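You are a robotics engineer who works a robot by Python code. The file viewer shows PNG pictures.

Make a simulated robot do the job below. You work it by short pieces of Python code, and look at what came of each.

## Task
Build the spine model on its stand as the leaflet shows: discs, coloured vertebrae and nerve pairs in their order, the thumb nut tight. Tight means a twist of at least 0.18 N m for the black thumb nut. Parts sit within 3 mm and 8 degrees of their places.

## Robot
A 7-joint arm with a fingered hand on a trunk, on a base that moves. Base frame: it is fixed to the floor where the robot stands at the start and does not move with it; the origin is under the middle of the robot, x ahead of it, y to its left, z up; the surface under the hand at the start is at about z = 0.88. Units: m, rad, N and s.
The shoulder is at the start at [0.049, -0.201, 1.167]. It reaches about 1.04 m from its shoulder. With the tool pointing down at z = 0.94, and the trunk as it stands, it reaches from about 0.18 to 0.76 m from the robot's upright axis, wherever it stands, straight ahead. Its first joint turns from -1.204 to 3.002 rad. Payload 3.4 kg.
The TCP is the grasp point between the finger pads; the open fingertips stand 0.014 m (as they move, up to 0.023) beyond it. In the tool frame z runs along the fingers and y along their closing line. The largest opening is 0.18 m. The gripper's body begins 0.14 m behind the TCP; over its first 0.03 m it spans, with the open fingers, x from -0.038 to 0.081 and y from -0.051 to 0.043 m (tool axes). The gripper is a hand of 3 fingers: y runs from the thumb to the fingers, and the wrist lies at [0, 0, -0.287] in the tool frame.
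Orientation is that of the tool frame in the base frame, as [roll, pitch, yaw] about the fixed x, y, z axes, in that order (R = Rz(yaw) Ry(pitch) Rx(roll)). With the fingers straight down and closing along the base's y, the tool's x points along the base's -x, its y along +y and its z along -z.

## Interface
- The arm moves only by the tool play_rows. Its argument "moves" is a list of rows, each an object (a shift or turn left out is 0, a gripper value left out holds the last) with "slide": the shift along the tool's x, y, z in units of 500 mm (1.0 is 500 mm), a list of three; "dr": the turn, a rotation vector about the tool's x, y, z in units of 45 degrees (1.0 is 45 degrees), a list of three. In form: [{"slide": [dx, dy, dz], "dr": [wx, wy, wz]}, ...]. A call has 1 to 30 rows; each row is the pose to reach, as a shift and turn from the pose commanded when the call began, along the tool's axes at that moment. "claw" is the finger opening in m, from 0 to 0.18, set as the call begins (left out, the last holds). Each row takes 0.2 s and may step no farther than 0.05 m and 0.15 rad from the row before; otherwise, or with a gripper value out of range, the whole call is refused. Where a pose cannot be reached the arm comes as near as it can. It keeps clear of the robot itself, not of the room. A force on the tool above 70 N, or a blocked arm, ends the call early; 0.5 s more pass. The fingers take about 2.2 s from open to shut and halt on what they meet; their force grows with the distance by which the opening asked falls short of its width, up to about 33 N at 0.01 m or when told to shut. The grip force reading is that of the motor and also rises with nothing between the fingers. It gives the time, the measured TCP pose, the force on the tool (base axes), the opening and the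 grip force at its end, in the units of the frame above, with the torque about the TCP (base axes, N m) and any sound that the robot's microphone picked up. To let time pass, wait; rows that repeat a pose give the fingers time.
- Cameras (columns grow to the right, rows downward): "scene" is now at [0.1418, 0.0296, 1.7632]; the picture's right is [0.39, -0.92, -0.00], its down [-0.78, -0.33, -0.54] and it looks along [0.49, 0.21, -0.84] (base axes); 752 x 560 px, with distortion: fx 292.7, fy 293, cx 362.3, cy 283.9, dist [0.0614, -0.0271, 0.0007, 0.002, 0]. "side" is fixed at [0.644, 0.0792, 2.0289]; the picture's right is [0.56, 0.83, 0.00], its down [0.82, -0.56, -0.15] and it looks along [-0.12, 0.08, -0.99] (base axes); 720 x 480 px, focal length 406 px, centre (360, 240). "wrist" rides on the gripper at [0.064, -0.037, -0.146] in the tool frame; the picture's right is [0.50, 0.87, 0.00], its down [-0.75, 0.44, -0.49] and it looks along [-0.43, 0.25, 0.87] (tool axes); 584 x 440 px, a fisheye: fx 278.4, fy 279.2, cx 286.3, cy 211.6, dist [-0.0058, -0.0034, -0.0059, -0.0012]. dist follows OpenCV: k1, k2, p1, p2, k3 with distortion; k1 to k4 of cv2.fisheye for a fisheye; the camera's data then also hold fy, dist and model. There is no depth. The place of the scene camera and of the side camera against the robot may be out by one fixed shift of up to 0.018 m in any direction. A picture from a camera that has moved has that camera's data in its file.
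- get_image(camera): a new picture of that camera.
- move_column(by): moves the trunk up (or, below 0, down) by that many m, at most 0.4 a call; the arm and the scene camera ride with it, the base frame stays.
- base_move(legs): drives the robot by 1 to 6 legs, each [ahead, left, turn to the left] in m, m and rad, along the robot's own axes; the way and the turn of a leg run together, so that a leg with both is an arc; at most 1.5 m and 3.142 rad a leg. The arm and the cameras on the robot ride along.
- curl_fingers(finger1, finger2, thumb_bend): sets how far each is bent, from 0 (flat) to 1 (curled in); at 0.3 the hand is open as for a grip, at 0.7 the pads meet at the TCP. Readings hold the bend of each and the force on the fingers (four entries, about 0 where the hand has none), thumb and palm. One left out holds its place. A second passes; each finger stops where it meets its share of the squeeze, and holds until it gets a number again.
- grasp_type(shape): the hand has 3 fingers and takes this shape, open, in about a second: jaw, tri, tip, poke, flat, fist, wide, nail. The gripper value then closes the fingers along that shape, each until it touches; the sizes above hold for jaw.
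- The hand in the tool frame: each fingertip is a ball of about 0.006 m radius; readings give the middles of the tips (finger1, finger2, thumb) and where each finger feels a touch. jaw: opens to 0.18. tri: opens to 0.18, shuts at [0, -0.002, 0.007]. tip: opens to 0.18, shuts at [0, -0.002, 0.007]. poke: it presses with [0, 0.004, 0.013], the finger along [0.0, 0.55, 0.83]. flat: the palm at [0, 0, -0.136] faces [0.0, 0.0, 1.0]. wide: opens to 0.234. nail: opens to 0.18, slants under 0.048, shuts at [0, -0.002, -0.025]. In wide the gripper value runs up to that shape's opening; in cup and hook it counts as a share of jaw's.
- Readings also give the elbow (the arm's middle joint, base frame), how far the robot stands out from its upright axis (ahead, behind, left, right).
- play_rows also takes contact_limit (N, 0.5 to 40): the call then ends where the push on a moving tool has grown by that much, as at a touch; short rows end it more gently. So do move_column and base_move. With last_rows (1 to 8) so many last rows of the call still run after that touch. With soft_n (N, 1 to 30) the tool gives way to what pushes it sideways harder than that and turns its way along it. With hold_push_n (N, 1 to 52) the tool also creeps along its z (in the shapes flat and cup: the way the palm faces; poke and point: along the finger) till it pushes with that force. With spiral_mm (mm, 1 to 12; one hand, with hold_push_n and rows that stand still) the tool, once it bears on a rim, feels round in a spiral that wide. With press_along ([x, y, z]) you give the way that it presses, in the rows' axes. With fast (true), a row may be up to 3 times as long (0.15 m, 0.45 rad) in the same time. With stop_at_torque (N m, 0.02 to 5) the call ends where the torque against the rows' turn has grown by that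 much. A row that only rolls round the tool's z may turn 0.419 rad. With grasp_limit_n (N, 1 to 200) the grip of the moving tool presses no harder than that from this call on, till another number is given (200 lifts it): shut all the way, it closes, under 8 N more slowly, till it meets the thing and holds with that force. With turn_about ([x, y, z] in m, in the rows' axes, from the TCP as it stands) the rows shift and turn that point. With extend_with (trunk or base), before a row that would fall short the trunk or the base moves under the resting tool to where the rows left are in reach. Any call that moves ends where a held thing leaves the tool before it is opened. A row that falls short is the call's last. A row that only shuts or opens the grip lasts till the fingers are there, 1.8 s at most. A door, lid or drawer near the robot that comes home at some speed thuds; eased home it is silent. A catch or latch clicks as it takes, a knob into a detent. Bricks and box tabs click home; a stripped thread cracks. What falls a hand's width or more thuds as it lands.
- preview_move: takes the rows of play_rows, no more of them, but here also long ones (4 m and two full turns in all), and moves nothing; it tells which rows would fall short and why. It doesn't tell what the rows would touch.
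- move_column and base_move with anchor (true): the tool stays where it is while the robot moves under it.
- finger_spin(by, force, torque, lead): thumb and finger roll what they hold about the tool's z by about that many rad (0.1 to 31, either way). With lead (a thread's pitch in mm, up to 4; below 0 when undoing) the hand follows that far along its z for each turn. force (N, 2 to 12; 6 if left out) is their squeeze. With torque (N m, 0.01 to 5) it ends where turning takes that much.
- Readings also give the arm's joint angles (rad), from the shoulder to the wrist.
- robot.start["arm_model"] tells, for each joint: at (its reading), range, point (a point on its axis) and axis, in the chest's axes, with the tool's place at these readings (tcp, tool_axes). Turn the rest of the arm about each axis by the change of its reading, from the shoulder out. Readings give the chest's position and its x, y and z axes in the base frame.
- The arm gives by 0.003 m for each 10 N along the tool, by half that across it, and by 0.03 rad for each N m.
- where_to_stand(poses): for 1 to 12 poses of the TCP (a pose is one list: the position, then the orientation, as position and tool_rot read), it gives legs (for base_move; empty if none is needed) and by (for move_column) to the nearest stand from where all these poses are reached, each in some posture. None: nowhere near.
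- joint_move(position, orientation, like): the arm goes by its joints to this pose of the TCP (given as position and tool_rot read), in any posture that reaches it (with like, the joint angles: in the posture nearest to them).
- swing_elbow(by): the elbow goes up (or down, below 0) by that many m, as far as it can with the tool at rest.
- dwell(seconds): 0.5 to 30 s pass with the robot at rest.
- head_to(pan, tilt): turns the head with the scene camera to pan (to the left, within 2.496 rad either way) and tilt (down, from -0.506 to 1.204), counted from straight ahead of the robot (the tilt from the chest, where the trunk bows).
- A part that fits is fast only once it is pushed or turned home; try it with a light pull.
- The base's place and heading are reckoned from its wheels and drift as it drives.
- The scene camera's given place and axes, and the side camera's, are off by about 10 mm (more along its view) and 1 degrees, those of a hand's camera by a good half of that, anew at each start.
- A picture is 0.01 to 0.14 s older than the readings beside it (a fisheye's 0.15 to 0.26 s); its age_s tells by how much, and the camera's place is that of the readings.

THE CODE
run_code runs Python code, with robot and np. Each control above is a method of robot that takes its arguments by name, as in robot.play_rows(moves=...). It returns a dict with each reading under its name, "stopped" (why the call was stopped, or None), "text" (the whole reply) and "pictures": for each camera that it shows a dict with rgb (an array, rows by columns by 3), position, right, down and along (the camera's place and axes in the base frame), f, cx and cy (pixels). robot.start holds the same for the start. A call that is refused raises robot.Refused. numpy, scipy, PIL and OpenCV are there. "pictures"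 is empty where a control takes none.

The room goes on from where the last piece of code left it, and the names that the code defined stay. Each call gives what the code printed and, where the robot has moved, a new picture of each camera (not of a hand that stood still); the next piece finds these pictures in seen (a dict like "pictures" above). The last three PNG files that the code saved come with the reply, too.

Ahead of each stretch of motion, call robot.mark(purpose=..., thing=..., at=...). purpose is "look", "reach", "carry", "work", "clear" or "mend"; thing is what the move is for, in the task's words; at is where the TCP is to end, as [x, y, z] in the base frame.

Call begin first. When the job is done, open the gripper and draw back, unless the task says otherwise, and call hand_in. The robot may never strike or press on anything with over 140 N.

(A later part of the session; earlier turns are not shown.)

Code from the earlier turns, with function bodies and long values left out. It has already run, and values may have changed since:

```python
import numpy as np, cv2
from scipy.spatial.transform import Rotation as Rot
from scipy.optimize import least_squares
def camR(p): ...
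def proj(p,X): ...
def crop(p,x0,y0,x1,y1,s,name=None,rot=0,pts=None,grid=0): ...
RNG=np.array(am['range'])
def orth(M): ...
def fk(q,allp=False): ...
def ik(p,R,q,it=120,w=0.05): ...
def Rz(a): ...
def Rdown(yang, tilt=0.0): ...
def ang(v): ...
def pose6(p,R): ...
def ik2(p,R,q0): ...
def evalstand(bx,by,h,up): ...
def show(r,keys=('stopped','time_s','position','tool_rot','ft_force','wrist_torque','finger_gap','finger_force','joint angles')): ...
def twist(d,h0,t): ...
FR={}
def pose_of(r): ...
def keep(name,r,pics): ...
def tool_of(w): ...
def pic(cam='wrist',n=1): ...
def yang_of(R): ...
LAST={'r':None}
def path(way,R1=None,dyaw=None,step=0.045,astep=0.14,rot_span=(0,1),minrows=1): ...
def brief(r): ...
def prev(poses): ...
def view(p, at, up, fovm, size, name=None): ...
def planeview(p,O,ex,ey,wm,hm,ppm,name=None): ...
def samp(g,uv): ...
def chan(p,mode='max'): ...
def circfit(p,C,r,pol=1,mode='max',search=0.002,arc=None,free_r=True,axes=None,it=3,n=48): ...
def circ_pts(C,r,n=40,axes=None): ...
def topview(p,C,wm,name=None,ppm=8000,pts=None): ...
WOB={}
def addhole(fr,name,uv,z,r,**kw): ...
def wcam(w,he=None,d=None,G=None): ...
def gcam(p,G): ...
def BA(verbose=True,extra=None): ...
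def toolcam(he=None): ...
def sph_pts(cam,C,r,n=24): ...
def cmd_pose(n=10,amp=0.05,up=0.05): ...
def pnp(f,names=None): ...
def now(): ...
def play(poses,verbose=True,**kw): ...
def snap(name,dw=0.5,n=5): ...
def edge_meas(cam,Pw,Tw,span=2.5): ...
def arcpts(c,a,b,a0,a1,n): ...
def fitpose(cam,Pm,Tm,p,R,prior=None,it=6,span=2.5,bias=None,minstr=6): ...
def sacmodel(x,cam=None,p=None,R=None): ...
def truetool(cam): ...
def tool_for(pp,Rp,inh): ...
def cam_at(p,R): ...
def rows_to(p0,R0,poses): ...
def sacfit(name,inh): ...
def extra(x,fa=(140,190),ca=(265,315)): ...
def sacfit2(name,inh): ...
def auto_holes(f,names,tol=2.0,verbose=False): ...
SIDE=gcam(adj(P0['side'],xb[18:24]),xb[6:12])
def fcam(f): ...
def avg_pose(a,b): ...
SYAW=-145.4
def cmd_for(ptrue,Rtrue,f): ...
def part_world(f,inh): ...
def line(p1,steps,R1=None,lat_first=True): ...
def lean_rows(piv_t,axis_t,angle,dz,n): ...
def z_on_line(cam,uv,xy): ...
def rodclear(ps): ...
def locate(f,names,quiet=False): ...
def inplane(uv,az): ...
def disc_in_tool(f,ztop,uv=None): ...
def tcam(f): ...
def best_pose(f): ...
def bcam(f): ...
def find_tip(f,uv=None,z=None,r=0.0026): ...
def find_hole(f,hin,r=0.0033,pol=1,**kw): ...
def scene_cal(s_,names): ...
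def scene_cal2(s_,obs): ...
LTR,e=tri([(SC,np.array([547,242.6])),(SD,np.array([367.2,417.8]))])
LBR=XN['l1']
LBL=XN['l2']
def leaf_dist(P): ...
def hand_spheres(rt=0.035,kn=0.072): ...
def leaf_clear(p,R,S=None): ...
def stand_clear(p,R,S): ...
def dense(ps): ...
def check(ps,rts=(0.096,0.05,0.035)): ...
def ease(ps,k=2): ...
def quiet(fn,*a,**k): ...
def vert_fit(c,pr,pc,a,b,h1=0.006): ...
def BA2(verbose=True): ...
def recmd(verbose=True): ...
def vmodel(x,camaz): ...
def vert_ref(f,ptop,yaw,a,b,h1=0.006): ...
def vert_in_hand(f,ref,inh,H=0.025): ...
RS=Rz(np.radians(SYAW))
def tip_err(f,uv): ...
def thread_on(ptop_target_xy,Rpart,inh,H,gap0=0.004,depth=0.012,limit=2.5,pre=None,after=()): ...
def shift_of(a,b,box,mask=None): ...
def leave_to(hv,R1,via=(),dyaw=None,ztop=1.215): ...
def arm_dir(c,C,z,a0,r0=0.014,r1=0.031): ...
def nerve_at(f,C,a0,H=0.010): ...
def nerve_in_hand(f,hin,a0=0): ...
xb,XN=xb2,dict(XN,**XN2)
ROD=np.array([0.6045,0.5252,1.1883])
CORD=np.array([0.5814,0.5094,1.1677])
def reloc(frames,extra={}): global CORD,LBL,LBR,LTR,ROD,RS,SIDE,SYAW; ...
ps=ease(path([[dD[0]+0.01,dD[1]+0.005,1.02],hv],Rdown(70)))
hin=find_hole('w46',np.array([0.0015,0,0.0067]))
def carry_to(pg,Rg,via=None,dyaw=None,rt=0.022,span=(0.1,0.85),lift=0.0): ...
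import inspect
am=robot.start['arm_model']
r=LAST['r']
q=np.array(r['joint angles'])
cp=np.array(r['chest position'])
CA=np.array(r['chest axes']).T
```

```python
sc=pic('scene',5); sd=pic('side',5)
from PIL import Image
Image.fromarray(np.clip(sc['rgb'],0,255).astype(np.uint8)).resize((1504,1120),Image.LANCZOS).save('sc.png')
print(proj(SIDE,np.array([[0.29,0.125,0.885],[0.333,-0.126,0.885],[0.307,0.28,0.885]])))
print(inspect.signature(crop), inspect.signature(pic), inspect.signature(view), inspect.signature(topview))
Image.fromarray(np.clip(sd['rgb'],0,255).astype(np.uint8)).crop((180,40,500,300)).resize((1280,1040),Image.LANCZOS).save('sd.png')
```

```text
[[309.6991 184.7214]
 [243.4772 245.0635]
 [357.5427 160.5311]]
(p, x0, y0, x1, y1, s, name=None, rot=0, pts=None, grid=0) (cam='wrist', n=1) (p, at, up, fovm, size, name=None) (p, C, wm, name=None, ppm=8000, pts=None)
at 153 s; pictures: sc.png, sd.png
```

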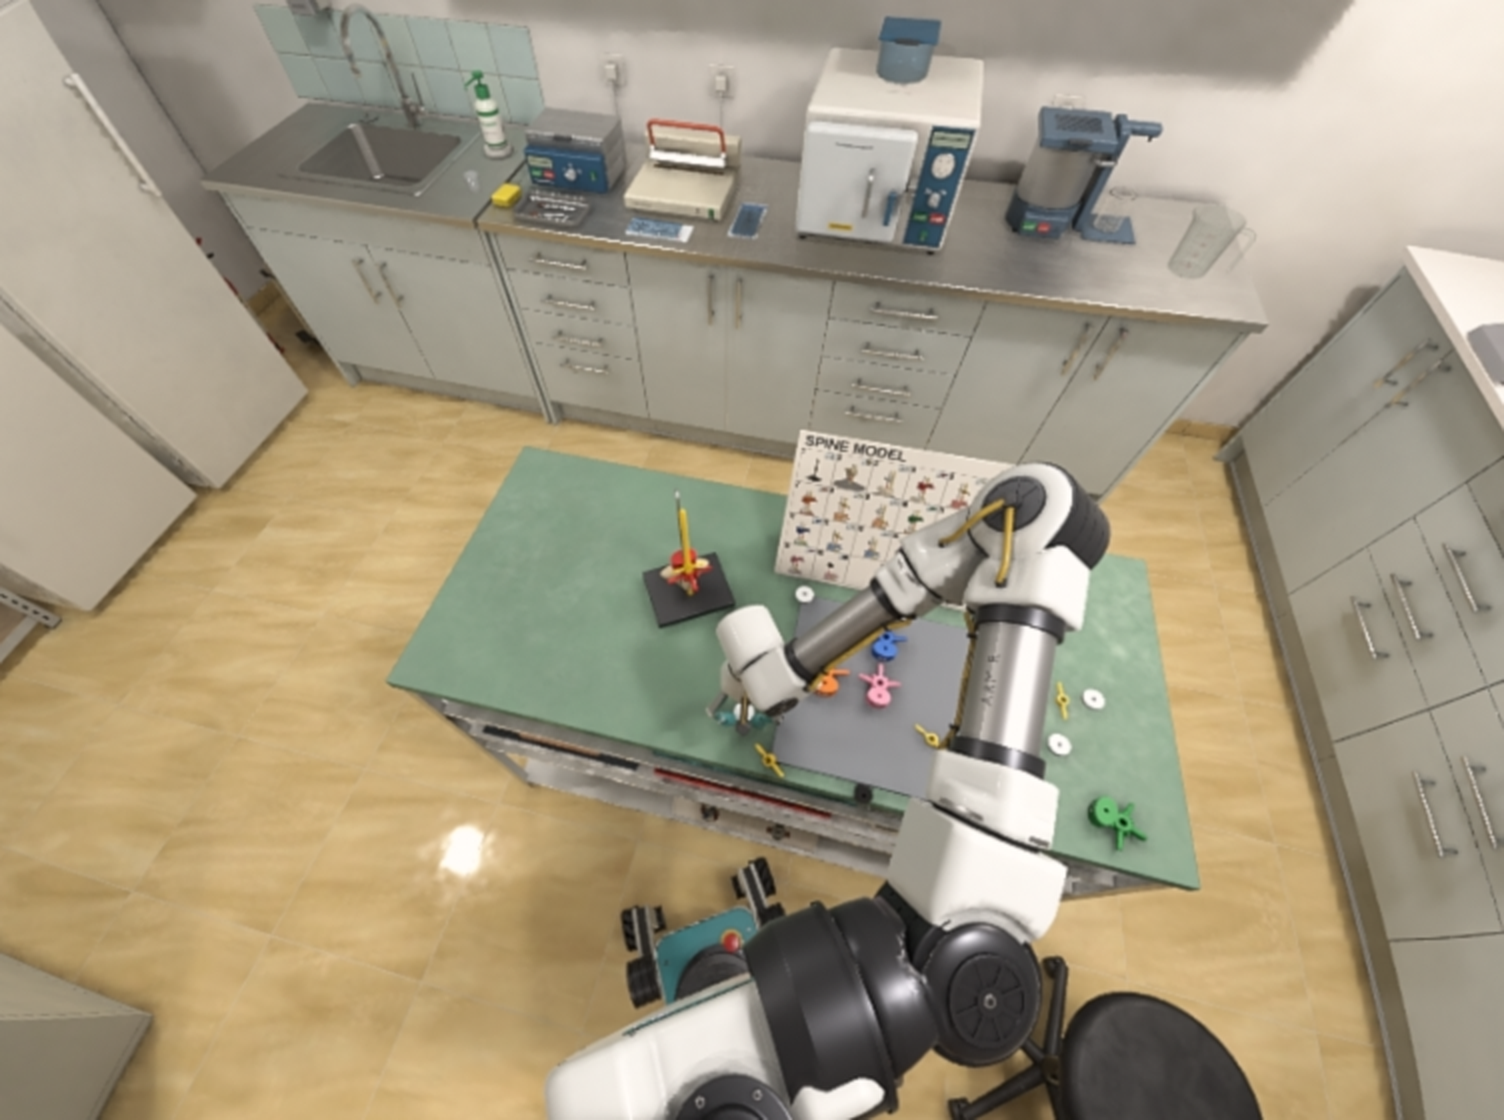

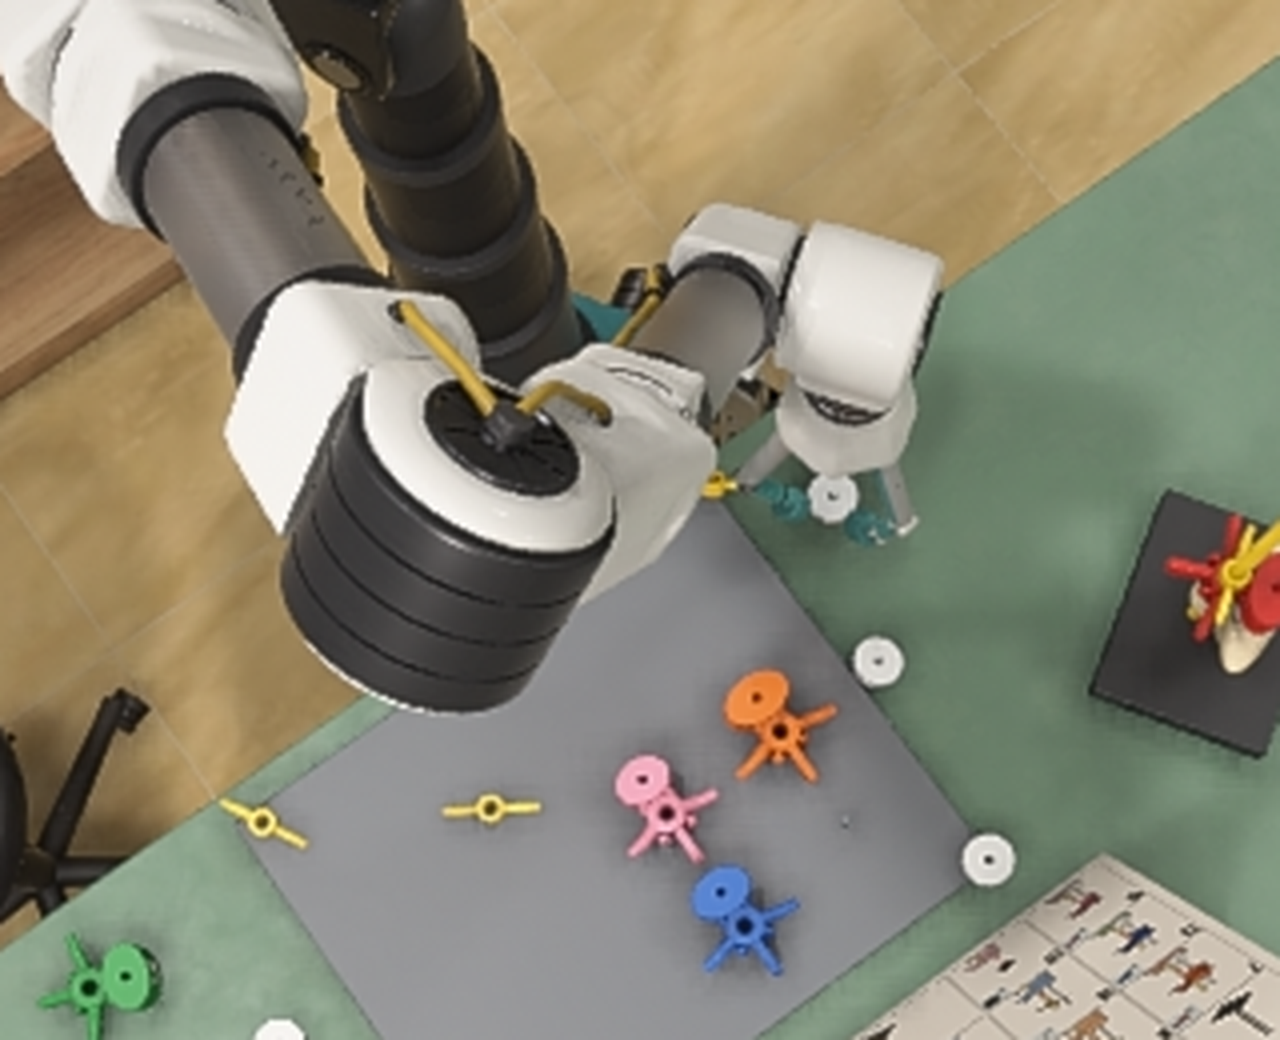

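```python
crop(sc,405,375,460,420,16,'a.png')
for f,nm in (('w44','b.png'),('w46','c.png')):
    c=wcam(FR[f]['pics']['wrist']); u=proj(c,[0.29,0.125,0.89])[0]; print(u)
    x0,y0=int(max(0,u[0]-40)),int(max(0,u[1]-30))
    crop(c,x0,y0,x0+80,y0+60,12,nm)
```

```text
[46.5918 61.696 ]
[42.1095 61.3507]
at 153 s; pictures: a.png, b.png, c.png
```

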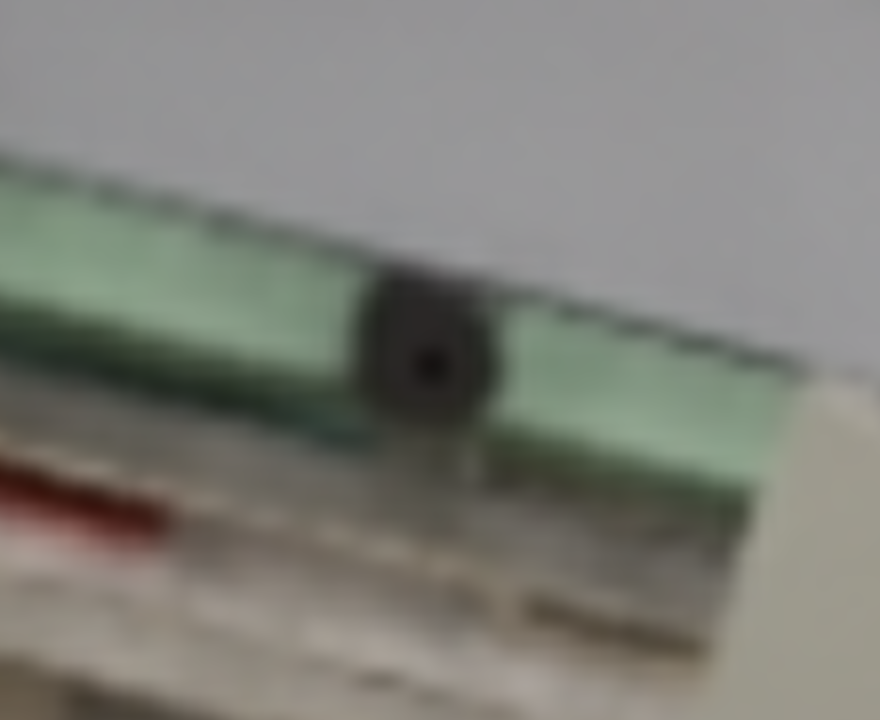

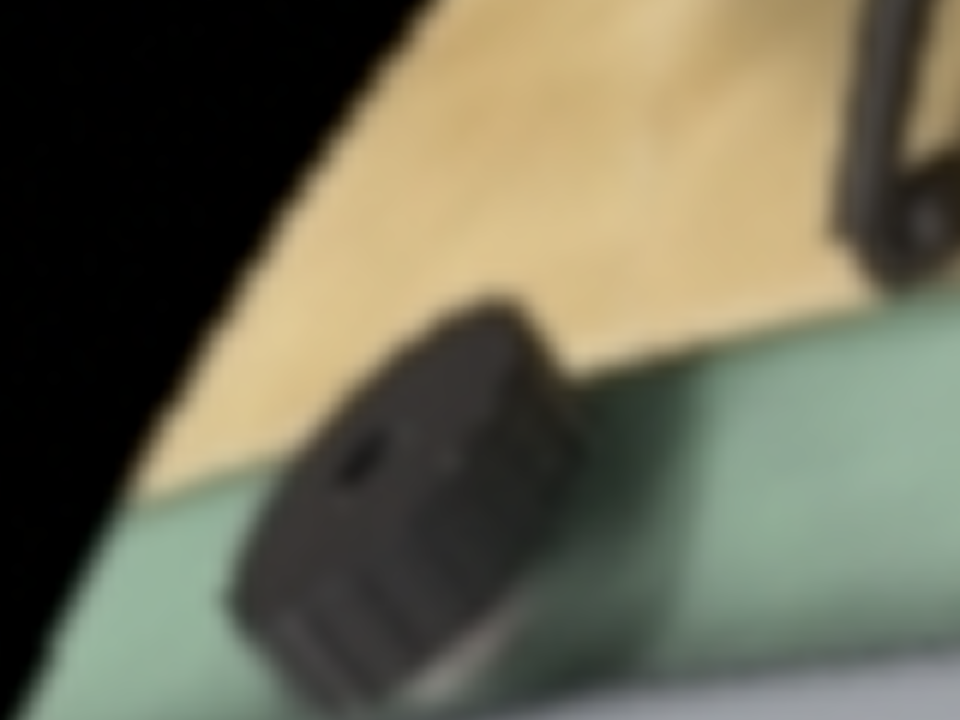

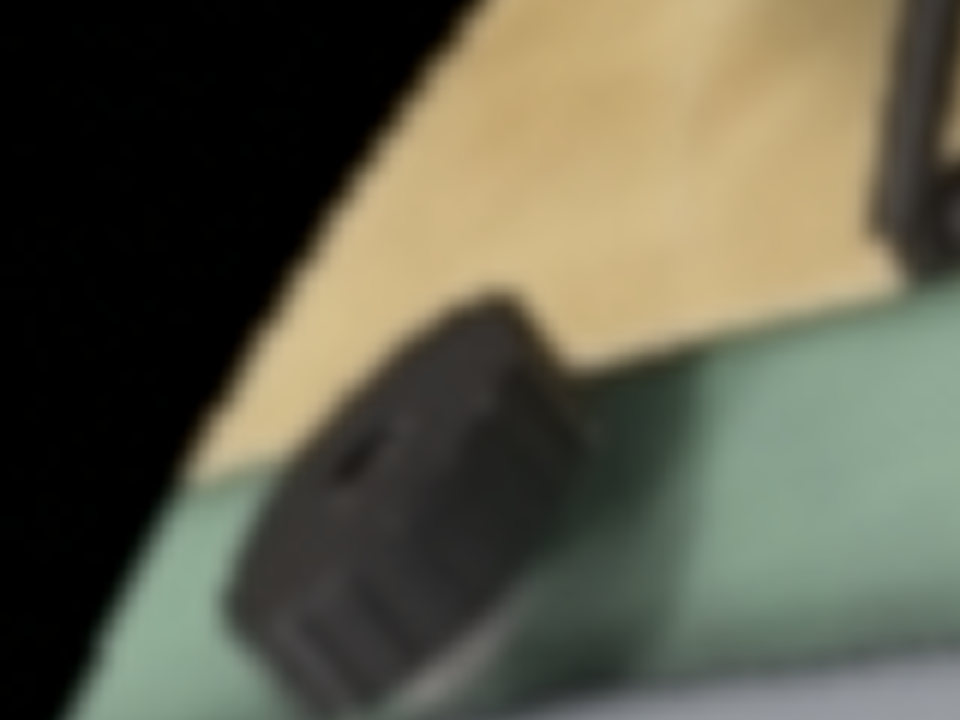

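```python
def chest_of(x,y,h,z): return np.array([x+0.0027*np.cos(h),y-0.002,z]),Rz(np.degrees(h))
print(Rz(90))
def ikm(p,R,q0):
    """IK with the largest margin to the limits (joints 1-6)"""
    def f(q):
        pp,RR=fk(q); m=np.minimum(q-RNG[:,0],RNG[:,1]-q)[:6]
        return np.r_[(p-pp)*300,90*Rot.from_matrix(R@RR.T).as_rotvec()[:2],0.1*np.exp(-m/0.15),0.01*(q-q0)]
    s=least_squares(f,q0,max_nfev=40); q=s.x
    return q,np.linalg.norm(s.fun[:3])/300,np.minimum(q-RNG[:,0],RNG[:,1]-q)[:6]
qf=np.array([-0.6,2.3,0.55,1.6,2.1,-1.4,0.]); qn=np.array([2.0,0.5,-1.5,1.5,2.0,-1.7,0.]); qr=np.array([1.2,2.0,-1.6,1.5,1.9,-1.2,0.])
def marg(b,P,q0):
    c,A=chest_of(*b); q,e,m=ikm(A.T@(np.array(P)-c),A.T@Rdown(95),q0); return (m.min() if e<0.002 else -e*10),int(np.argmin(m))+1,q
T={'st_hi':([0.604,0.524,1.24],qf),'st_lo':([0.604,0.524,1.057],qf),'nE':([0.307,0.28,0.897],qf),'nut':([0.29,0.125,0.9],qf),'or':([0.46,0.215,0.91],qf),'dC':([0.483,0.304,0.897],qf),'dA':([0.643,0.287,0.9],qf),'nB':([0.419,0.018,0.9],qr),'nD':([0.333,-0.126,0.9],qr),'gr':([0.377,-0.252,0.9],qr),'pu':([0.699,-0.173,0.9],qr)}
for b in [(-0.055,0.264,0.8,1.344),(-0.055,0.264,0.9,1.344),(-0.055,0.264,1.0,1.344),(-0.055,0.264,1.1,1.344),(-0.1,0.264,1.0,1.344),(-0.1,0.264,1.1,1.344),(-0.13,0.264,1.1,1.43),(-0.15,0.264,1.2,1.43),(-0.15,0.3,1.3,1.43)]:
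    print(b,' '.join('%s %.2f(%d)'%((k,)+marg(b,*v)[:2]) for k,v in T.items()))
```

```text
[[-0.4481 -0.894   0.    ]
 [ 0.894  -0.4481  0.    ]
 [ 0.      0.      1.    ]]
(-0.055, 0.264, 0.8, 1.344) st_hi 0.19(2) st_lo 0.19(2) nE 0.01(4) nut -0.16(6) or 0.43(1) dC 0.20(2) dA 0.51(1) nB -0.19(3) nD -0.41(3) gr -0.44(2) pu -0.13(2)
(-0.055, 0.264, 0.9, 1.344) st_hi 0.49(6) st_lo 0.64(2) nE -0.12(4) nut -0.01(4) or 0.10(4) dC 0.14(4) dA 0.45(2) nB 0.15(2) nD -0.12(2) gr 0.00(3) pu 0.36(2)
(-0.055, 0.264, 1.0, 1.344) st_hi 0.01(2) st_lo -0.02(2) nE -0.07(4) nut -0.15(4) or 0.16(4) dC 0.20(1) dA 0.09(1) nB 0.13(4) nD 0.11(4) gr 0.33(2) pu 0.89(6)
(-0.055, 0.264, 1.1, 1.344) st_hi -0.26(2) st_lo -0.18(2) nE -0.16(2) nut -0.03(4) or -0.08(1) dC -0.23(2) dA -0.35(2) nB 0.31(4) nD 0.20(4) gr 0.54(4) pu 0.32(4)
(-0.1, 0.264, 1.0, 1.344) st_hi -0.05(2) st_lo -0.07(2) nE -0.00(4) nut 0.01(4) or 0.29(4) dC 0.18(1) dA 0.01(1) nB 0.20(4) nD 0.19(4) gr 0.38(2) pu 0.77(4)
(-0.1, 0.264, 1.1, 1.344) st_hi -0.40(2) st_lo -0.31(2) nE -0.15(2) nut 0.08(4) or -0.11(1) dC -0.26(2) dA -0.02(2) nB 0.45(4) nD 0.32(4) gr 0.67(4) pu -0.24(4)
(-0.13, 0.264, 1.1, 1.43) st_hi -0.43(2) st_lo -0.44(2) nE -0.27(1) nut -0.10(1) or -0.26(1) dC -0.39(1) dA -0.23(1) nB 0.68(4) nD 0.53(4) gr 0.87(3) pu -0.53(4)
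(-0.15, 0.264, 1.2, 1.43) st_hi -1.43(2) st_lo -1.49(2) nE -0.07(2) nut -0.39(2) or -0.17(2) dC -0.46(2) dA -1.11(2) nB 0.68(2) nD 0.81(6) gr 0.83(3) pu -1.27(4)
(-0.15, 0.3, 1.3, 1.43) st_hi -2.52(2) st_lo -2.56(2) nE -0.60(2) nut -0.20(2) or -0.97(2) dC -1.34(2) dA -2.15(2) nB -0.08(2) nD 0.25(2) gr -0.43(2) pu -2.06(2)
at 153 s; pictures: none, as the robot has not moved
```

```python
def chest_of(x,y,h,z): return np.array([x+0.0027*np.cos(h),y-0.002,z]),Rz(h)
print(SYAW, np.degrees(np.arctan2(RS[1,0],RS[0,0])))
for b in [(-0.055,0.264,0.594,1.344),(-0.055,0.264,0.8,1.344),(-0.055,0.264,0.9,1.344),(-0.055,0.264,1.0,1.344),(-0.055,0.264,1.1,1.344),(-0.1,0.264,1.0,1.344),(-0.1,0.264,1.1,1.344),(-0.13,0.264,1.1,1.43),(-0.15,0.264,1.2,1.43),(-0.15,0.3,1.3,1.43)]:
    print(b,' '.join('%s %.2f(%d)'%((k,)+marg(b,*v)[:2]) for k,v in T.items()))
```

```text
-145.52208878699003 -145.52208878699003
(-0.055, 0.264, 0.594, 1.344) st_hi -0.20(2) st_lo -0.19(2) nE -0.03(4) nut -0.16(4) or 0.23(4) dC 0.07(1) dA -0.04(1) nB 0.12(4) nD 0.12(4) gr 0.40(2) pu 0.81(6)
(-0.055, 0.264, 0.8, 1.344) st_hi 0.07(2) st_lo 0.04(2) nE -0.08(4) nut -0.17(4) or 0.14(4) dC 0.25(1) dA 0.12(1) nB 0.10(4) nD 0.12(4) gr 0.36(2) pu 0.86(3)
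(-0.055, 0.264, 0.9, 1.344) st_hi 0.19(2) st_lo 0.14(1) nE -0.07(4) nut -0.05(4) or 0.10(4) dC 0.24(4) dA 0.22(1) nB 0.07(4) nD 0.14(4) gr 0.31(2) pu 0.76(3)
(-0.055, 0.264, 1.0, 1.344) st_hi 0.31(2) st_lo 0.25(1) nE -0.09(4) nut -0.08(4) or 0.08(4) dC 0.20(4) dA 0.50(1) nB 0.06(4) nD 0.16(2) gr 0.41(3) pu 0.64(3)
(-0.055, 0.264, 1.1, 1.344) st_hi 0.41(2) st_lo 0.37(1) nE -0.17(4) nut -0.04(4) or 0.07(4) dC 0.17(4) dA 0.58(2) nB 0.18(4) nD 0.22(4) gr 0.19(2) pu 0.53(3)
(-0.1, 0.264, 1.0, 1.344) st_hi 0.27(2) st_lo 0.19(1) nE -0.09(4) nut -0.00(4) or 0.18(4) dC 0.32(4) dA 0.33(1) nB 0.17(4) nD 0.19(2) gr 0.30(2) pu 0.61(3)
(-0.1, 0.264, 1.1, 1.344) st_hi 0.38(2) st_lo 0.32(1) nE -0.00(4) nut 0.04(4) or 0.17(4) dC 0.30(4) dA 0.65(1) nB 0.22(4) nD 0.15(2) gr 0.23(2) pu 0.40(3)
(-0.13, 0.264, 1.1, 1.43) st_hi 0.37(1) st_lo 0.12(1) nE 0.13(4) nut 0.25(4) or 0.38(4) dC 0.50(4) dA 0.01(1) nB 0.38(4) nD 0.09(3) gr 0.13(3) pu -0.12(3)
(-0.15, 0.264, 1.2, 1.43) st_hi 0.48(2) st_lo 0.20(1) nE 0.21(4) nut 0.33(4) or 0.42(4) dC 0.28(1) dA 0.14(1) nB 0.37(3) nD 0.05(3) gr 0.09(3) pu -0.23(3)
(-0.15, 0.3, 1.3, 1.43) st_hi 0.59(2) st_lo 0.56(1) nE 0.27(4) nut 0.40(4) or 0.45(4) dC 0.50(4) dA 0.45(1) nB 0.16(3) nD -0.02(3) gr 0.03(3) pu -0.38(3)
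at 153 s; pictures: none, as the robot has not moved
```

```python
T['st_nut']=([0.604,0.524,1.18],qf); T['dF']=([0.576,-0.253,0.895],qr); T['pk']=([0.464,0.117,0.91],qr)
for b in [(-0.1,0.264,1.0,1.344),(-0.1,0.264,1.0,1.39),(-0.1,0.264,1.0,1.43),(-0.1,0.264,1.05,1.43),(-0.1,0.264,1.1,1.43),(-0.09,0.28,1.0,1.39),(-0.09,0.28,1.0,1.43)]:
    c,A=chest_of(*b); S_=c+A@[0.016,-0.198,0]
    print(b,S_,' '.join('%s %.2f(%d)'%((k,)+marg(b,*v)[:2]) for k,v in T.items()))
    print('     ',' '.join('%s %.3f'%(k,np.linalg.norm(np.array(v[0])+[0,0,0.287]-S_)) for k,v in T.items()))
print(WOB if len(str(WOB))<1500 else len(WOB))
```

```text
(-0.1, 0.264, 1.0, 1.344) [0.0767 0.1685 1.344 ] st_hi 0.27(2) st_lo 0.19(1) nE -0.09(4) nut -0.00(4) or 0.18(4) dC 0.32(4) dA 0.33(1) nB 0.17(4) nD 0.19(2) gr 0.30(2) pu 0.61(3) st_nut 0.28(2) dF 0.50(2) pk 0.20(4)
      st_hi 0.662 st_lo 0.636 nE 0.302 nut 0.268 or 0.413 dC 0.457 dA 0.599 nB 0.406 nD 0.421 gr 0.540 pu 0.727 st_nut 0.648 dF 0.673 pk 0.417
(-0.1, 0.264, 1.0, 1.39) [0.0767 0.1685 1.39  ] st_hi 0.28(2) st_lo 0.13(1) nE 0.01(4) nut 0.09(4) or 0.25(4) dC 0.39(1) dA 0.14(1) nB 0.25(4) nD 0.22(3) gr 0.32(3) pu 0.33(5) st_nut 0.27(1) dF 0.36(3) pk 0.26(4)
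      st_hi 0.651 st_lo 0.638 nE 0.328 nut 0.298 or 0.432 dC 0.475 dA 0.613 nB 0.425 nD 0.440 gr 0.555 pu 0.738 st_nut 0.641 dF 0.686 pk 0.436
(-0.1, 0.264, 1.0, 1.43) [0.0767 0.1685 1.43  ] st_hi 0.27(2) st_lo 0.07(1) nE 0.03(1) nut 0.16(4) or 0.33(4) dC 0.17(1) dA -0.03(1) nB 0.32(4) nD 0.10(3) gr 0.23(3) pu 0.30(4) st_nut 0.23(1) dF 0.30(3) pk 0.33(4)
      st_hi 0.643 st_lo 0.642 nE 0.355 nut 0.326 or 0.451 dC 0.494 dA 0.628 nB 0.446 nD 0.460 gr 0.571 pu 0.750 st_nut 0.637 dF 0.699 pk 0.455
(-0.1, 0.264, 1.05, 1.43) [0.0811 0.1774 1.43  ] st_hi 0.34(2) st_lo 0.11(1) nE 0.08(1) nut 0.17(4) or 0.35(4) dC 0.45(4) dA 0.03(1) nB 0.33(4) nD 0.07(3) gr 0.14(3) pu 0.33(4) st_nut 0.29(1) dF 0.29(3) pk 0.33(4)
      st_hi 0.635 st_lo 0.633 nE 0.349 nut 0.325 or 0.446 dC 0.488 dA 0.622 nB 0.446 nD 0.463 gr 0.575 pu 0.751 st_nut 0.628 dF 0.701 pk 0.452
(-0.1, 0.264, 1.1, 1.43) [0.0849 0.1864 1.43  ] st_hi 0.40(2) st_lo 0.17(1) nE 0.08(4) nut 0.18(4) or 0.32(4) dC 0.42(4) dA 0.13(1) nB 0.35(4) nD 0.04(3) gr 0.10(3) pu 0.19(3) st_nut 0.36(1) dF 0.30(2) pk 0.32(4)
      st_hi 0.627 st_lo 0.625 nE 0.344 nut 0.324 or 0.442 dC 0.482 dA 0.617 nB 0.446 nD 0.467 gr 0.580 pu 0.752 st_nut 0.620 dF 0.704 pk 0.450
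(-0.09, 0.28, 1.0, 1.39) [0.0867 0.1845 1.39  ] st_hi 0.32(2) st_lo 0.18(1) nE 0.03(4) nut 0.07(4) or 0.25(4) dC 0.35(4) dA 0.21(1) nB 0.25(4) nD 0.18(3) gr 0.28(3) pu 0.26(5) st_nut 0.31(2) dF 0.34(3) pk 0.24(4)
      st_hi 0.634 st_lo 0.620 nE 0.316 nut 0.293 or 0.421 dC 0.462 dA 0.601 nB 0.423 nD 0.445 gr 0.562 pu 0.737 st_nut 0.624 dF 0.689 pk 0.429
(-0.09, 0.28, 1.0, 1.43) [0.0867 0.1845 1.43  ] st_hi 0.32(2) st_lo 0.11(1) nE 0.04(1) nut 0.16(4) or 0.30(4) dC 0.21(1) dA 0.02(1) nB 0.33(4) nD 0.09(3) gr 0.18(3) pu 0.39(4) st_nut 0.28(1) dF 0.31(3) pk 0.31(4)
      st_hi 0.626 st_lo 0.625 nE 0.344 nut 0.322 or 0.441 dC 0.481 dA 0.616 nB 0.444 nD 0.465 gr 0.578 pu 0.749 st_nut 0.620 dF 0.702 pk 0.449
109
at 153 s; pictures: none, as the robot has not moved
```

```python
robot.mark(purpose='carry',thing='disc',at=[0.584,0.476,1.216])
r=robot.base_move(legs=[[-0.0315,0.032,0.406]],anchor=True); LAST['r']=r; print(r['text'])
recmd()
c=snap('w47',0.8)
print({k:v for k,v in WOB.items() if k[0] in('w43','w44','w46')})
pts=proj(bcam('w47'),np.array([XN[k] for k in XN]))
crop(c,0,0,584,440,2,'a.png',pts=pts)
```

```text
time_s: 157.0
position: [0.3708, 0.341, 0.9188]
tool_rot: [-3.14, -0.003, 2.792]
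ft_force: [0.2, 0.8, -0.3]
wrist_torque: [0.02, 0.02, -0.02]
finger_gap: 0.0311
finger_force: 5.4
shape: jaw
bend: [0.63, 0.63, 0.63]
finger forces: [3.9, 4.5, 0.0, 0.1, 4.6, 0.0]
fingertips: [[0.0194, 0.0108, 0.0073], [-0.0193, 0.0108, 0.007], [-0.0002, -0.0211, 0.0074]]
touch: [[0.0148, 0.0089, 0.0074], [-0.0154, 0.0087, 0.0072], [0.0, -0.0168, 0.007]]
joint angles: [-0.6, 1.857, -0.04, 2.484, 1.159, -0.99, 0.902]
elbow: [0.4337, 0.0471, 1.4168]
trunk travel left (down, up): [-0.45, 0.092]
robot x, y, heading: [-0.1028, 0.2633, 1.0]
stands out: [0.376, 0.28, 0.271, 0.661]
chest position: [-0.0961, 0.2615, 1.3449]
chest axes: [[0.5396, 0.8419, -0.006], [-0.8419, 0.5396, 0.0054], [0.0078, 0.0021, 1.0]]
head pan, tilt: [-0.3, 1.0]
   cmd now [0.3698 0.3414 0.9184] moved by [ 0.1298 -0.385  -0.0073] [0.1254 1.6866 0.6761] fit 0.86
w47 cam-cmd [ 1.7632 -2.1727 -0.8082] [-3.0102 -0.7221 -1.9649] read-cmd [ 0.8517 -0.4863  0.4063] ['mean force: [-0.06, -0.03, -0.26]']
{('w43', 'dA'): array([225.4208, 217.3865]), ('w43', 'dC'): array([227.4608, 127.4427]), ('w43', 'dD'): array([249.0788,  53.5727]), ('w43', 'or_r'): array([168.3831, 120.6673]), ('w43', 'pk_r'): array([117.626 , 129.6891]), ('w43', 'or_c'): array([172.5055, 136.7708]), ('w43', 'cordtip'): array([413.6, 307.3])}
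at 158 s; pictures: scene, wrist, side, a.png
```

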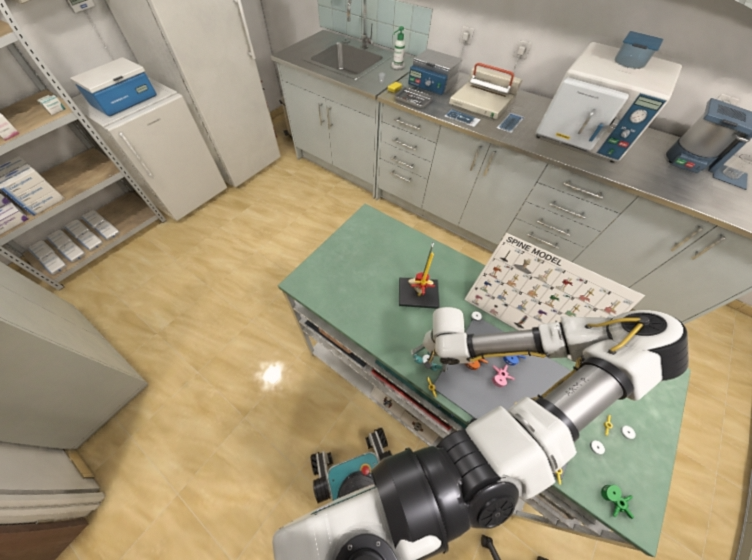

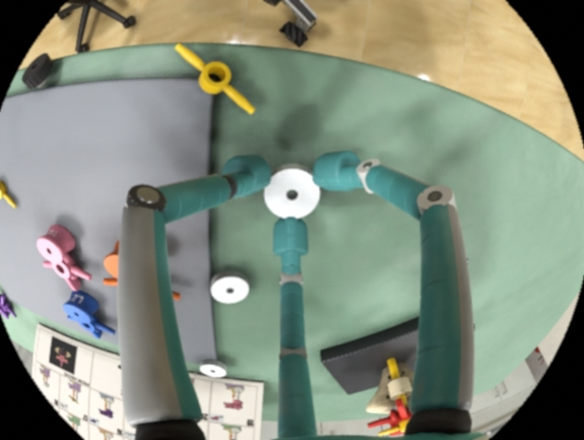

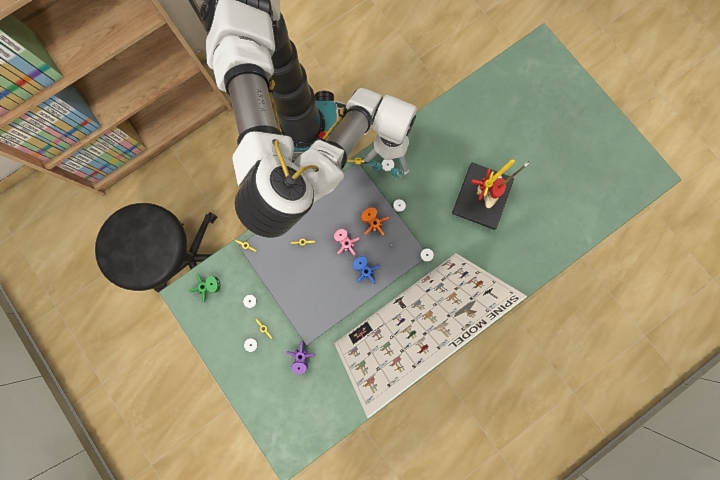

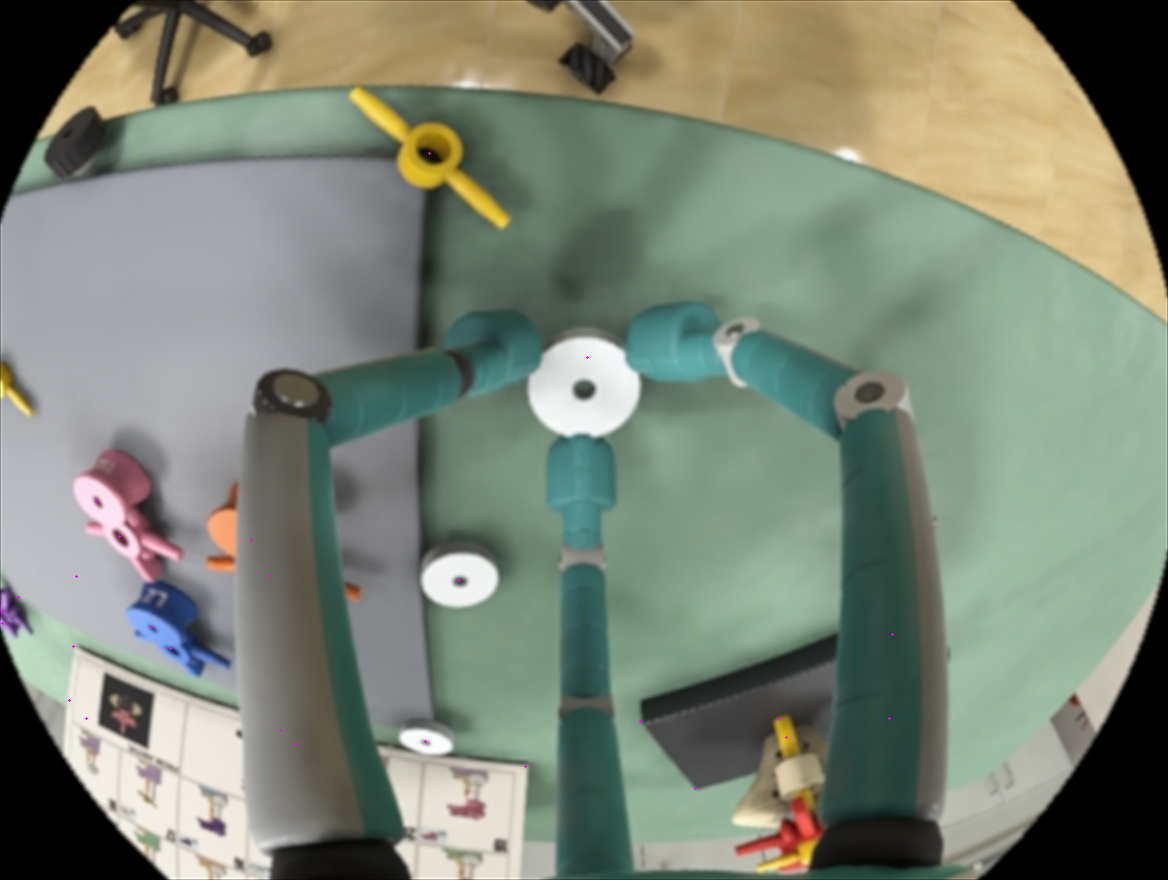

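```python
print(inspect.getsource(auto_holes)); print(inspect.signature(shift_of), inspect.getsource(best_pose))
import cv2
def gray(p): return cv2.cvtColor(np.clip(p['rgb'],0,255).astype(np.float32),cv2.COLOR_RGB2GRAY)
g0,g1=gray(FR['w46']['pics']['wrist']),gray(FR['w47']['pics']['wrist'])
def lk(g0,g1,uv,w=15):
    p0=np.array(uv,np.float32).reshape(-1,1,2)
    p1,st,er=cv2.calcOpticalFlowPyrLK(np.clip(g0,0,255).astype(np.uint8),np.clip(g1,0,255).astype(np.uint8),p0,None,winSize=(w,w),maxLevel=1,criteria=(3,50,0.001))
    return p1.reshape(-1,2)
names=['nE','dC','dA','pk_r','pk_c','bl_r','bl_c','c2','c3','l2']
c0,c1=bcam('w46'),bcam('w47')
P=np.array([XN[n] for n in names]+[[0.29,0.125,0.893],[0.35,0.27,0.8875]][:1]); u0=proj(c0,P); u1=lk(g0,g1,u0)
print(np.round(np.c_[u0,u1-u0,u1-proj(c1,P)],2))
def T_(x,P): return (np.array(P)-[0.5,0.3,0])@Rz(x[3]).T+[0.5,0.3,0]+x[:3]
ok=[0,1,2,3,4,5,6,7,9,10]
so=least_squares(lambda x:np.r_[((proj(c1,T_(x,P))-u1)[ok]).ravel()/0.2,x[2]/0.0005],np.zeros(4),x_scale=1e-3,loss='soft_l1'); print(so.x*1e3,np.round(so.fun*0.2,2))
```

```text
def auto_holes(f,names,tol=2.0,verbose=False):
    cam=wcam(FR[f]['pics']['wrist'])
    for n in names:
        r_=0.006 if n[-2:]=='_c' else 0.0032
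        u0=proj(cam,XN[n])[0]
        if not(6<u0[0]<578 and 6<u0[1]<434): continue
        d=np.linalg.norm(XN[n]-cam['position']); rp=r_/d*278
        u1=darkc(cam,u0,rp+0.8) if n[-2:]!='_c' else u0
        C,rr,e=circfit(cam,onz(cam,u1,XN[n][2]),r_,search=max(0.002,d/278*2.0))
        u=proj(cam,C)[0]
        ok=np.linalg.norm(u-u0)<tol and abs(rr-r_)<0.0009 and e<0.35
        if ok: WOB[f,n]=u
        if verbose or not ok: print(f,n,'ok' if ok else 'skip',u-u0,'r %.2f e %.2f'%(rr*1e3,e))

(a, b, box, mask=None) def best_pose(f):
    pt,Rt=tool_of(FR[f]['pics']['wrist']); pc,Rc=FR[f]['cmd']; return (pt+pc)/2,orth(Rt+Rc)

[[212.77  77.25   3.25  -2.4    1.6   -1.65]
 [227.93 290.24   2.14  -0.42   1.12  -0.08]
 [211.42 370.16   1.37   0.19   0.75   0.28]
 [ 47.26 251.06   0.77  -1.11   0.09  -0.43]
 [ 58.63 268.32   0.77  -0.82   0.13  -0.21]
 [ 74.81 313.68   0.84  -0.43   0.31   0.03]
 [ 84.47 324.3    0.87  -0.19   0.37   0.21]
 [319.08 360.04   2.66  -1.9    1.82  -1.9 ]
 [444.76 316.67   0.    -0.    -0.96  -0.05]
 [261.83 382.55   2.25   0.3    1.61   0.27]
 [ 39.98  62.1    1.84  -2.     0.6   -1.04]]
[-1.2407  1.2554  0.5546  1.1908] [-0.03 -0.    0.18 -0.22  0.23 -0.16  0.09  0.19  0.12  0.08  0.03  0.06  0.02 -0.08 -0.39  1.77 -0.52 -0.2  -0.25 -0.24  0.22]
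at 158 s; pictures: none, as the robot has not moved
```

```python
def shift_world(x):
    global ROD,CORD,SYAW,RS,LBR,LBL,LTR,SIDE
    for n in XN: XN[n]=T_(x,XN[n])
    ROD,CORD,LBR,LBL,LTR=[T_(x,P) for P in (ROD,CORD,LBR,LBL,LTR)]; SYAW+=np.degrees(x[3]); RS=Rz(np.radians(SYAW))
    s=dict(SIDE); s['position']=T_(x,SIDE['position']); s['right'],s['down'],s['along']=(Rz(x[3])@camR(SIDE)).T; SIDE=s
    print(ROD,CORD,SYAW)
shift_world(np.array([-0.0009,0.0009,0,0.0005]))
hin=find_hole('w47',hin); 
Rd=Rdown(SYAW+240); pg=ROD+[0,0,0.0075+0.014]-Rd@hin
ps=carry_to(pg+[-0.012,-0.045,0],Rd)
robot.mark(purpose='carry',thing='disc',at=list(map(float,pg)))
r=play(ps)
c=snap('w48',0.8)
u=proj(bcam('w48'),np.array([ROD,CORD])); print(u)
crop(c,int(u[0,0])-70,int(u[0,1])-50,int(u[0,0])+70,int(u[0,1])+55,8,'a.png',pts=u)
```

```text
[0.6028 0.5247 1.1879] [0.5797 0.5089 1.1673] -145.49344089723348
hole in tool [0.8129 0.3093 6.7   ] r 3.40 e 0.05
13 would fall short: row 3 (row 3: joint 4 at its end (1 is at the shoulder); short by 0.034 m and 0.035 rad; another posture of the arm reaches the last pose; with extend_with the robot looks for a place from which the rows are in reach)
 r 0.022 stand 0.03 leaf 0.2495
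Traceback (most recent call last):
  File "code92", line 10, in <module>
    ps=carry_to(pg+[-0.012,-0.045,0],Rd)
  File "code80", line 7, in carry_to
    assert 'every row' in t
           ^^^^^^^^^^^^^^^^
AssertionError
at 158 s; pictures: scene, wrist, side
```

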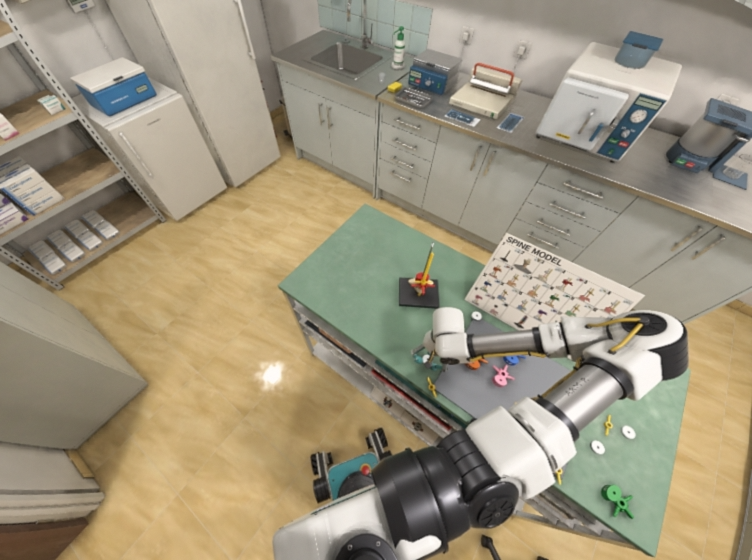

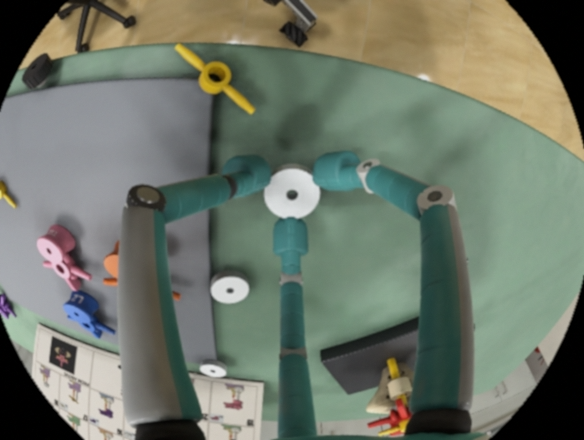

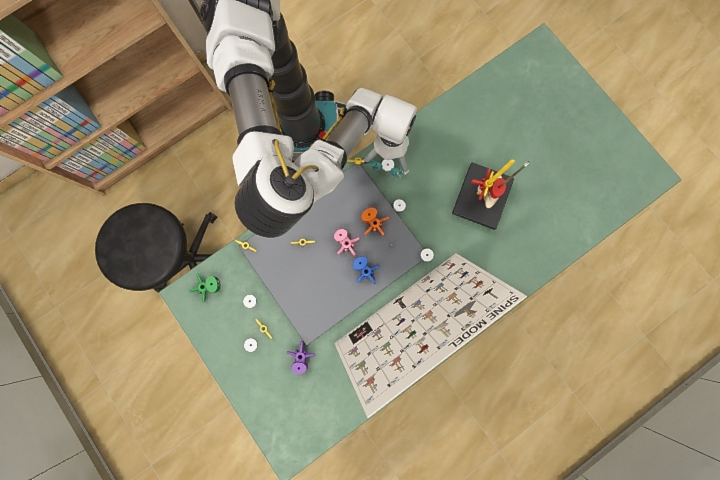

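```python
p0=now()[0]
ps=carry_to(pg+[-0.012,-0.045,0],Rd,via=[p0+[0.05,0.025,0.06],p0+[0.10,0.06,0.2],[0.53,0.435,pg[2]+0.003]])
robot.mark(purpose='carry',thing='disc',at=list(map(float,pg)))
r=play(ps)
c=snap('w48',0.8)
u=proj(bcam('w48'),np.array([ROD,CORD])); print(u)
crop(c,int(u[0,0])-70,int(u[0,1])-50,int(u[0,0])+70,int(u[0,1])+55,8,'a.png',pts=u)
```

```text
13 every row is in reach
 r 0.022 stand 0.03 leaf 0.2458
t 161.5 stop: None | p [0.5909 0.4798 1.2169] yang 94.4 z [ 0.002  -0.0004 -1.    ] F [-0.4, 0.4, 0.0] M [-0.02, 0.0, -0.02] gap 0.0308 ff 4.9 [3.8, 4.5, 0.1, 0.0, 4.1, 0.0] q [-0.579, 2.278, 0.517, 1.564, 2.145, -1.407, -0.321]
   > touch: [[0.0159, 0.0087, 0.0071], [-0.0153, 0.0087, 0.0073], [-0.0015, -0.0173, 0.0074]]
w48 cam-cmd [ 0.3427 -0.3179  0.8345] [ 1.5592 -4.252  -0.4335] read-cmd [-0.7761  0.3433  0.8071] ['mean force: [0.16, 0.01, 0.03]']
[[330.4693 223.3984]
 [329.3056 178.7126]]
at 162 s; pictures: scene, wrist, side, a.png
```

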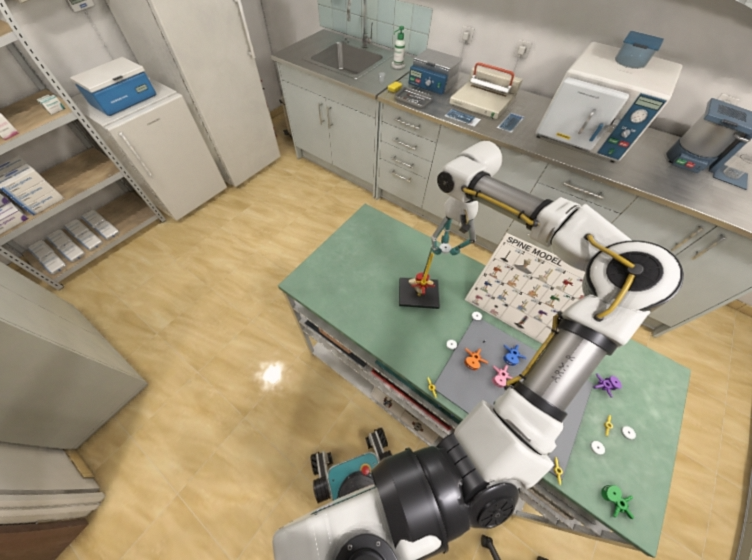

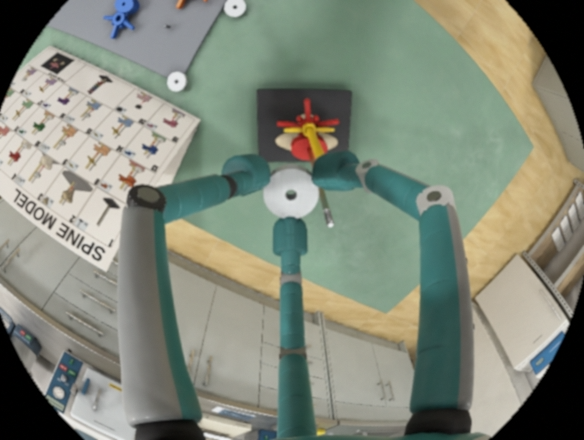

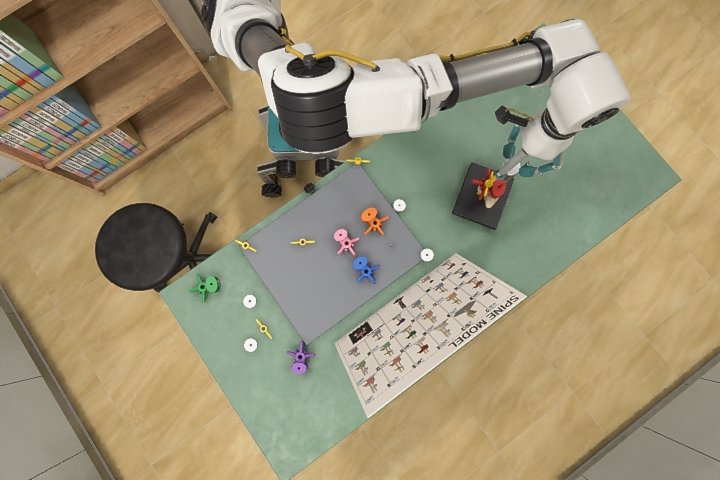

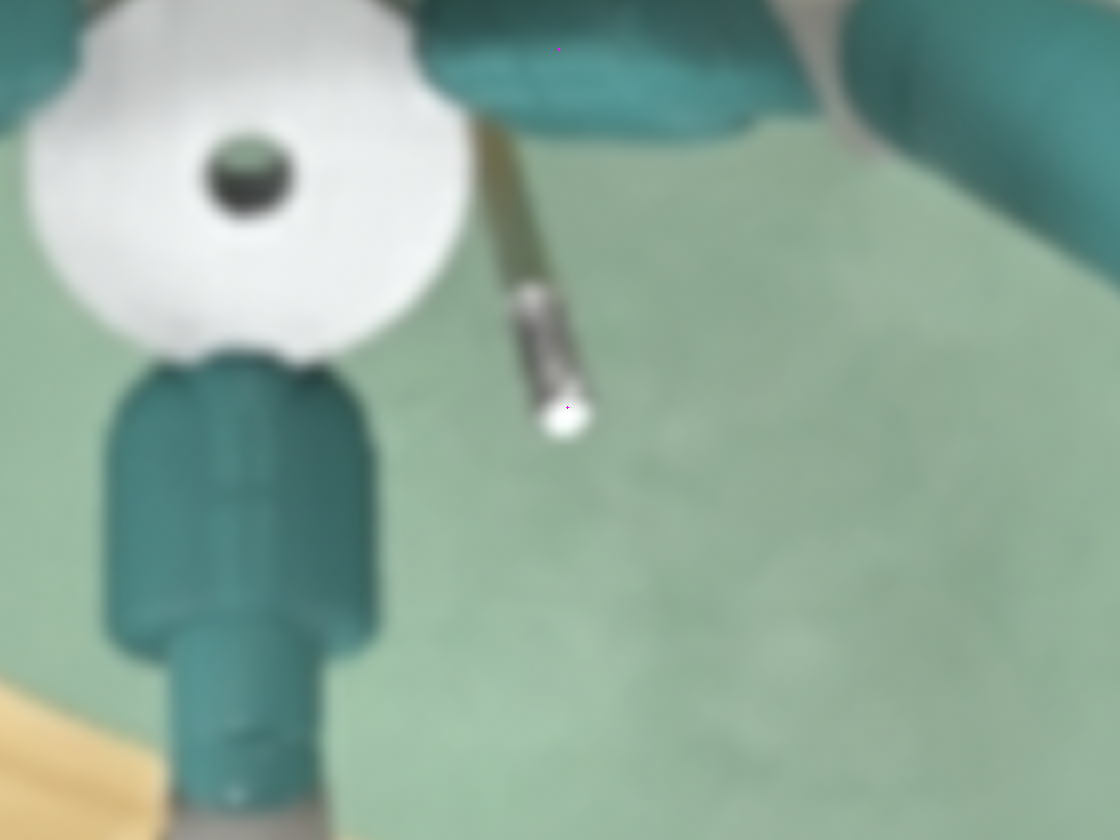

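```python
Ct=find_tip('w48',uv=[330.1,224.0]); hin=find_hole('w48',hin)
e=tip_err('w48',proj(bcam('w48'),Ct)[0])
aim=ROD+0.5*e
def disc_on(aim,Rd,hin,gap0=0.004,depth=0.011):
    pg=np.array([aim[0],aim[1],ROD[2]+0.0075+gap0])-Rd@hin
    p0,R0=now(); way=[pg] if np.linalg.norm((pg-p0)[:2])<0.004 else [[pg[0]+0.1*(p0[0]-pg[0]),pg[1]+0.1*(p0[1]-pg[1]),p0[2]-0.002],pg]
    play(ease(path(way,Rd,step=0.016,rot_span=(0,0.6)),1),verbose=False)
    return play(line(pg,[0.0015]*int(round((gap0+depth)/0.0015))),contact_limit=1.5)
r=disc_on(aim,Rd,hin)
c=snap('w49',0)
u=proj(bcam('w49'),np.array([ROD,CORD])); print(u)
crop(c,230,140,360,240,8,'a.png',pts=u)
```

```text
tip [0.6034 0.5247 1.1879] [329.9734 223.9287] vs ROD [ 0.5848 -0.0182] res 0.69
hole in tool [ 0.4963 -0.2035  6.7   ] r 3.39 e 0.06
tip seen, in commanded coordinates, minus ROD [ 0.2427 -0.0765  0.    ]
t 166.6 stop: None | p [0.6042 0.5244 1.192 ] yang 94.4 z [ 0.002  -0.0004 -1.    ] F [-0.6, -0.2, -0.7] M [-0.01, 0.01, -0.02] gap 0.0315 ff 4.6 [3.9, 4.7, 0.0, 0.0, 4.6, 0.1] q [-0.738, 2.361, 0.579, 1.426, 2.171, -1.363, -0.353]
   > touch: [[0.0152, 0.0075, 0.0064], [-0.016, 0.0091, 0.0075], [-0.0005, -0.0175, 0.0073]]
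w49 cam-cmd [ 1.3388 -0.5232  0.6596] [ 2.4564 -4.0432 -0.2478] read-cmd [ 0.7584 -0.5047  0.9071] []
[[291.9423 196.0106]
 [291.4847 142.5616]]
at 167 s; pictures: scene, wrist, side, a.png
```

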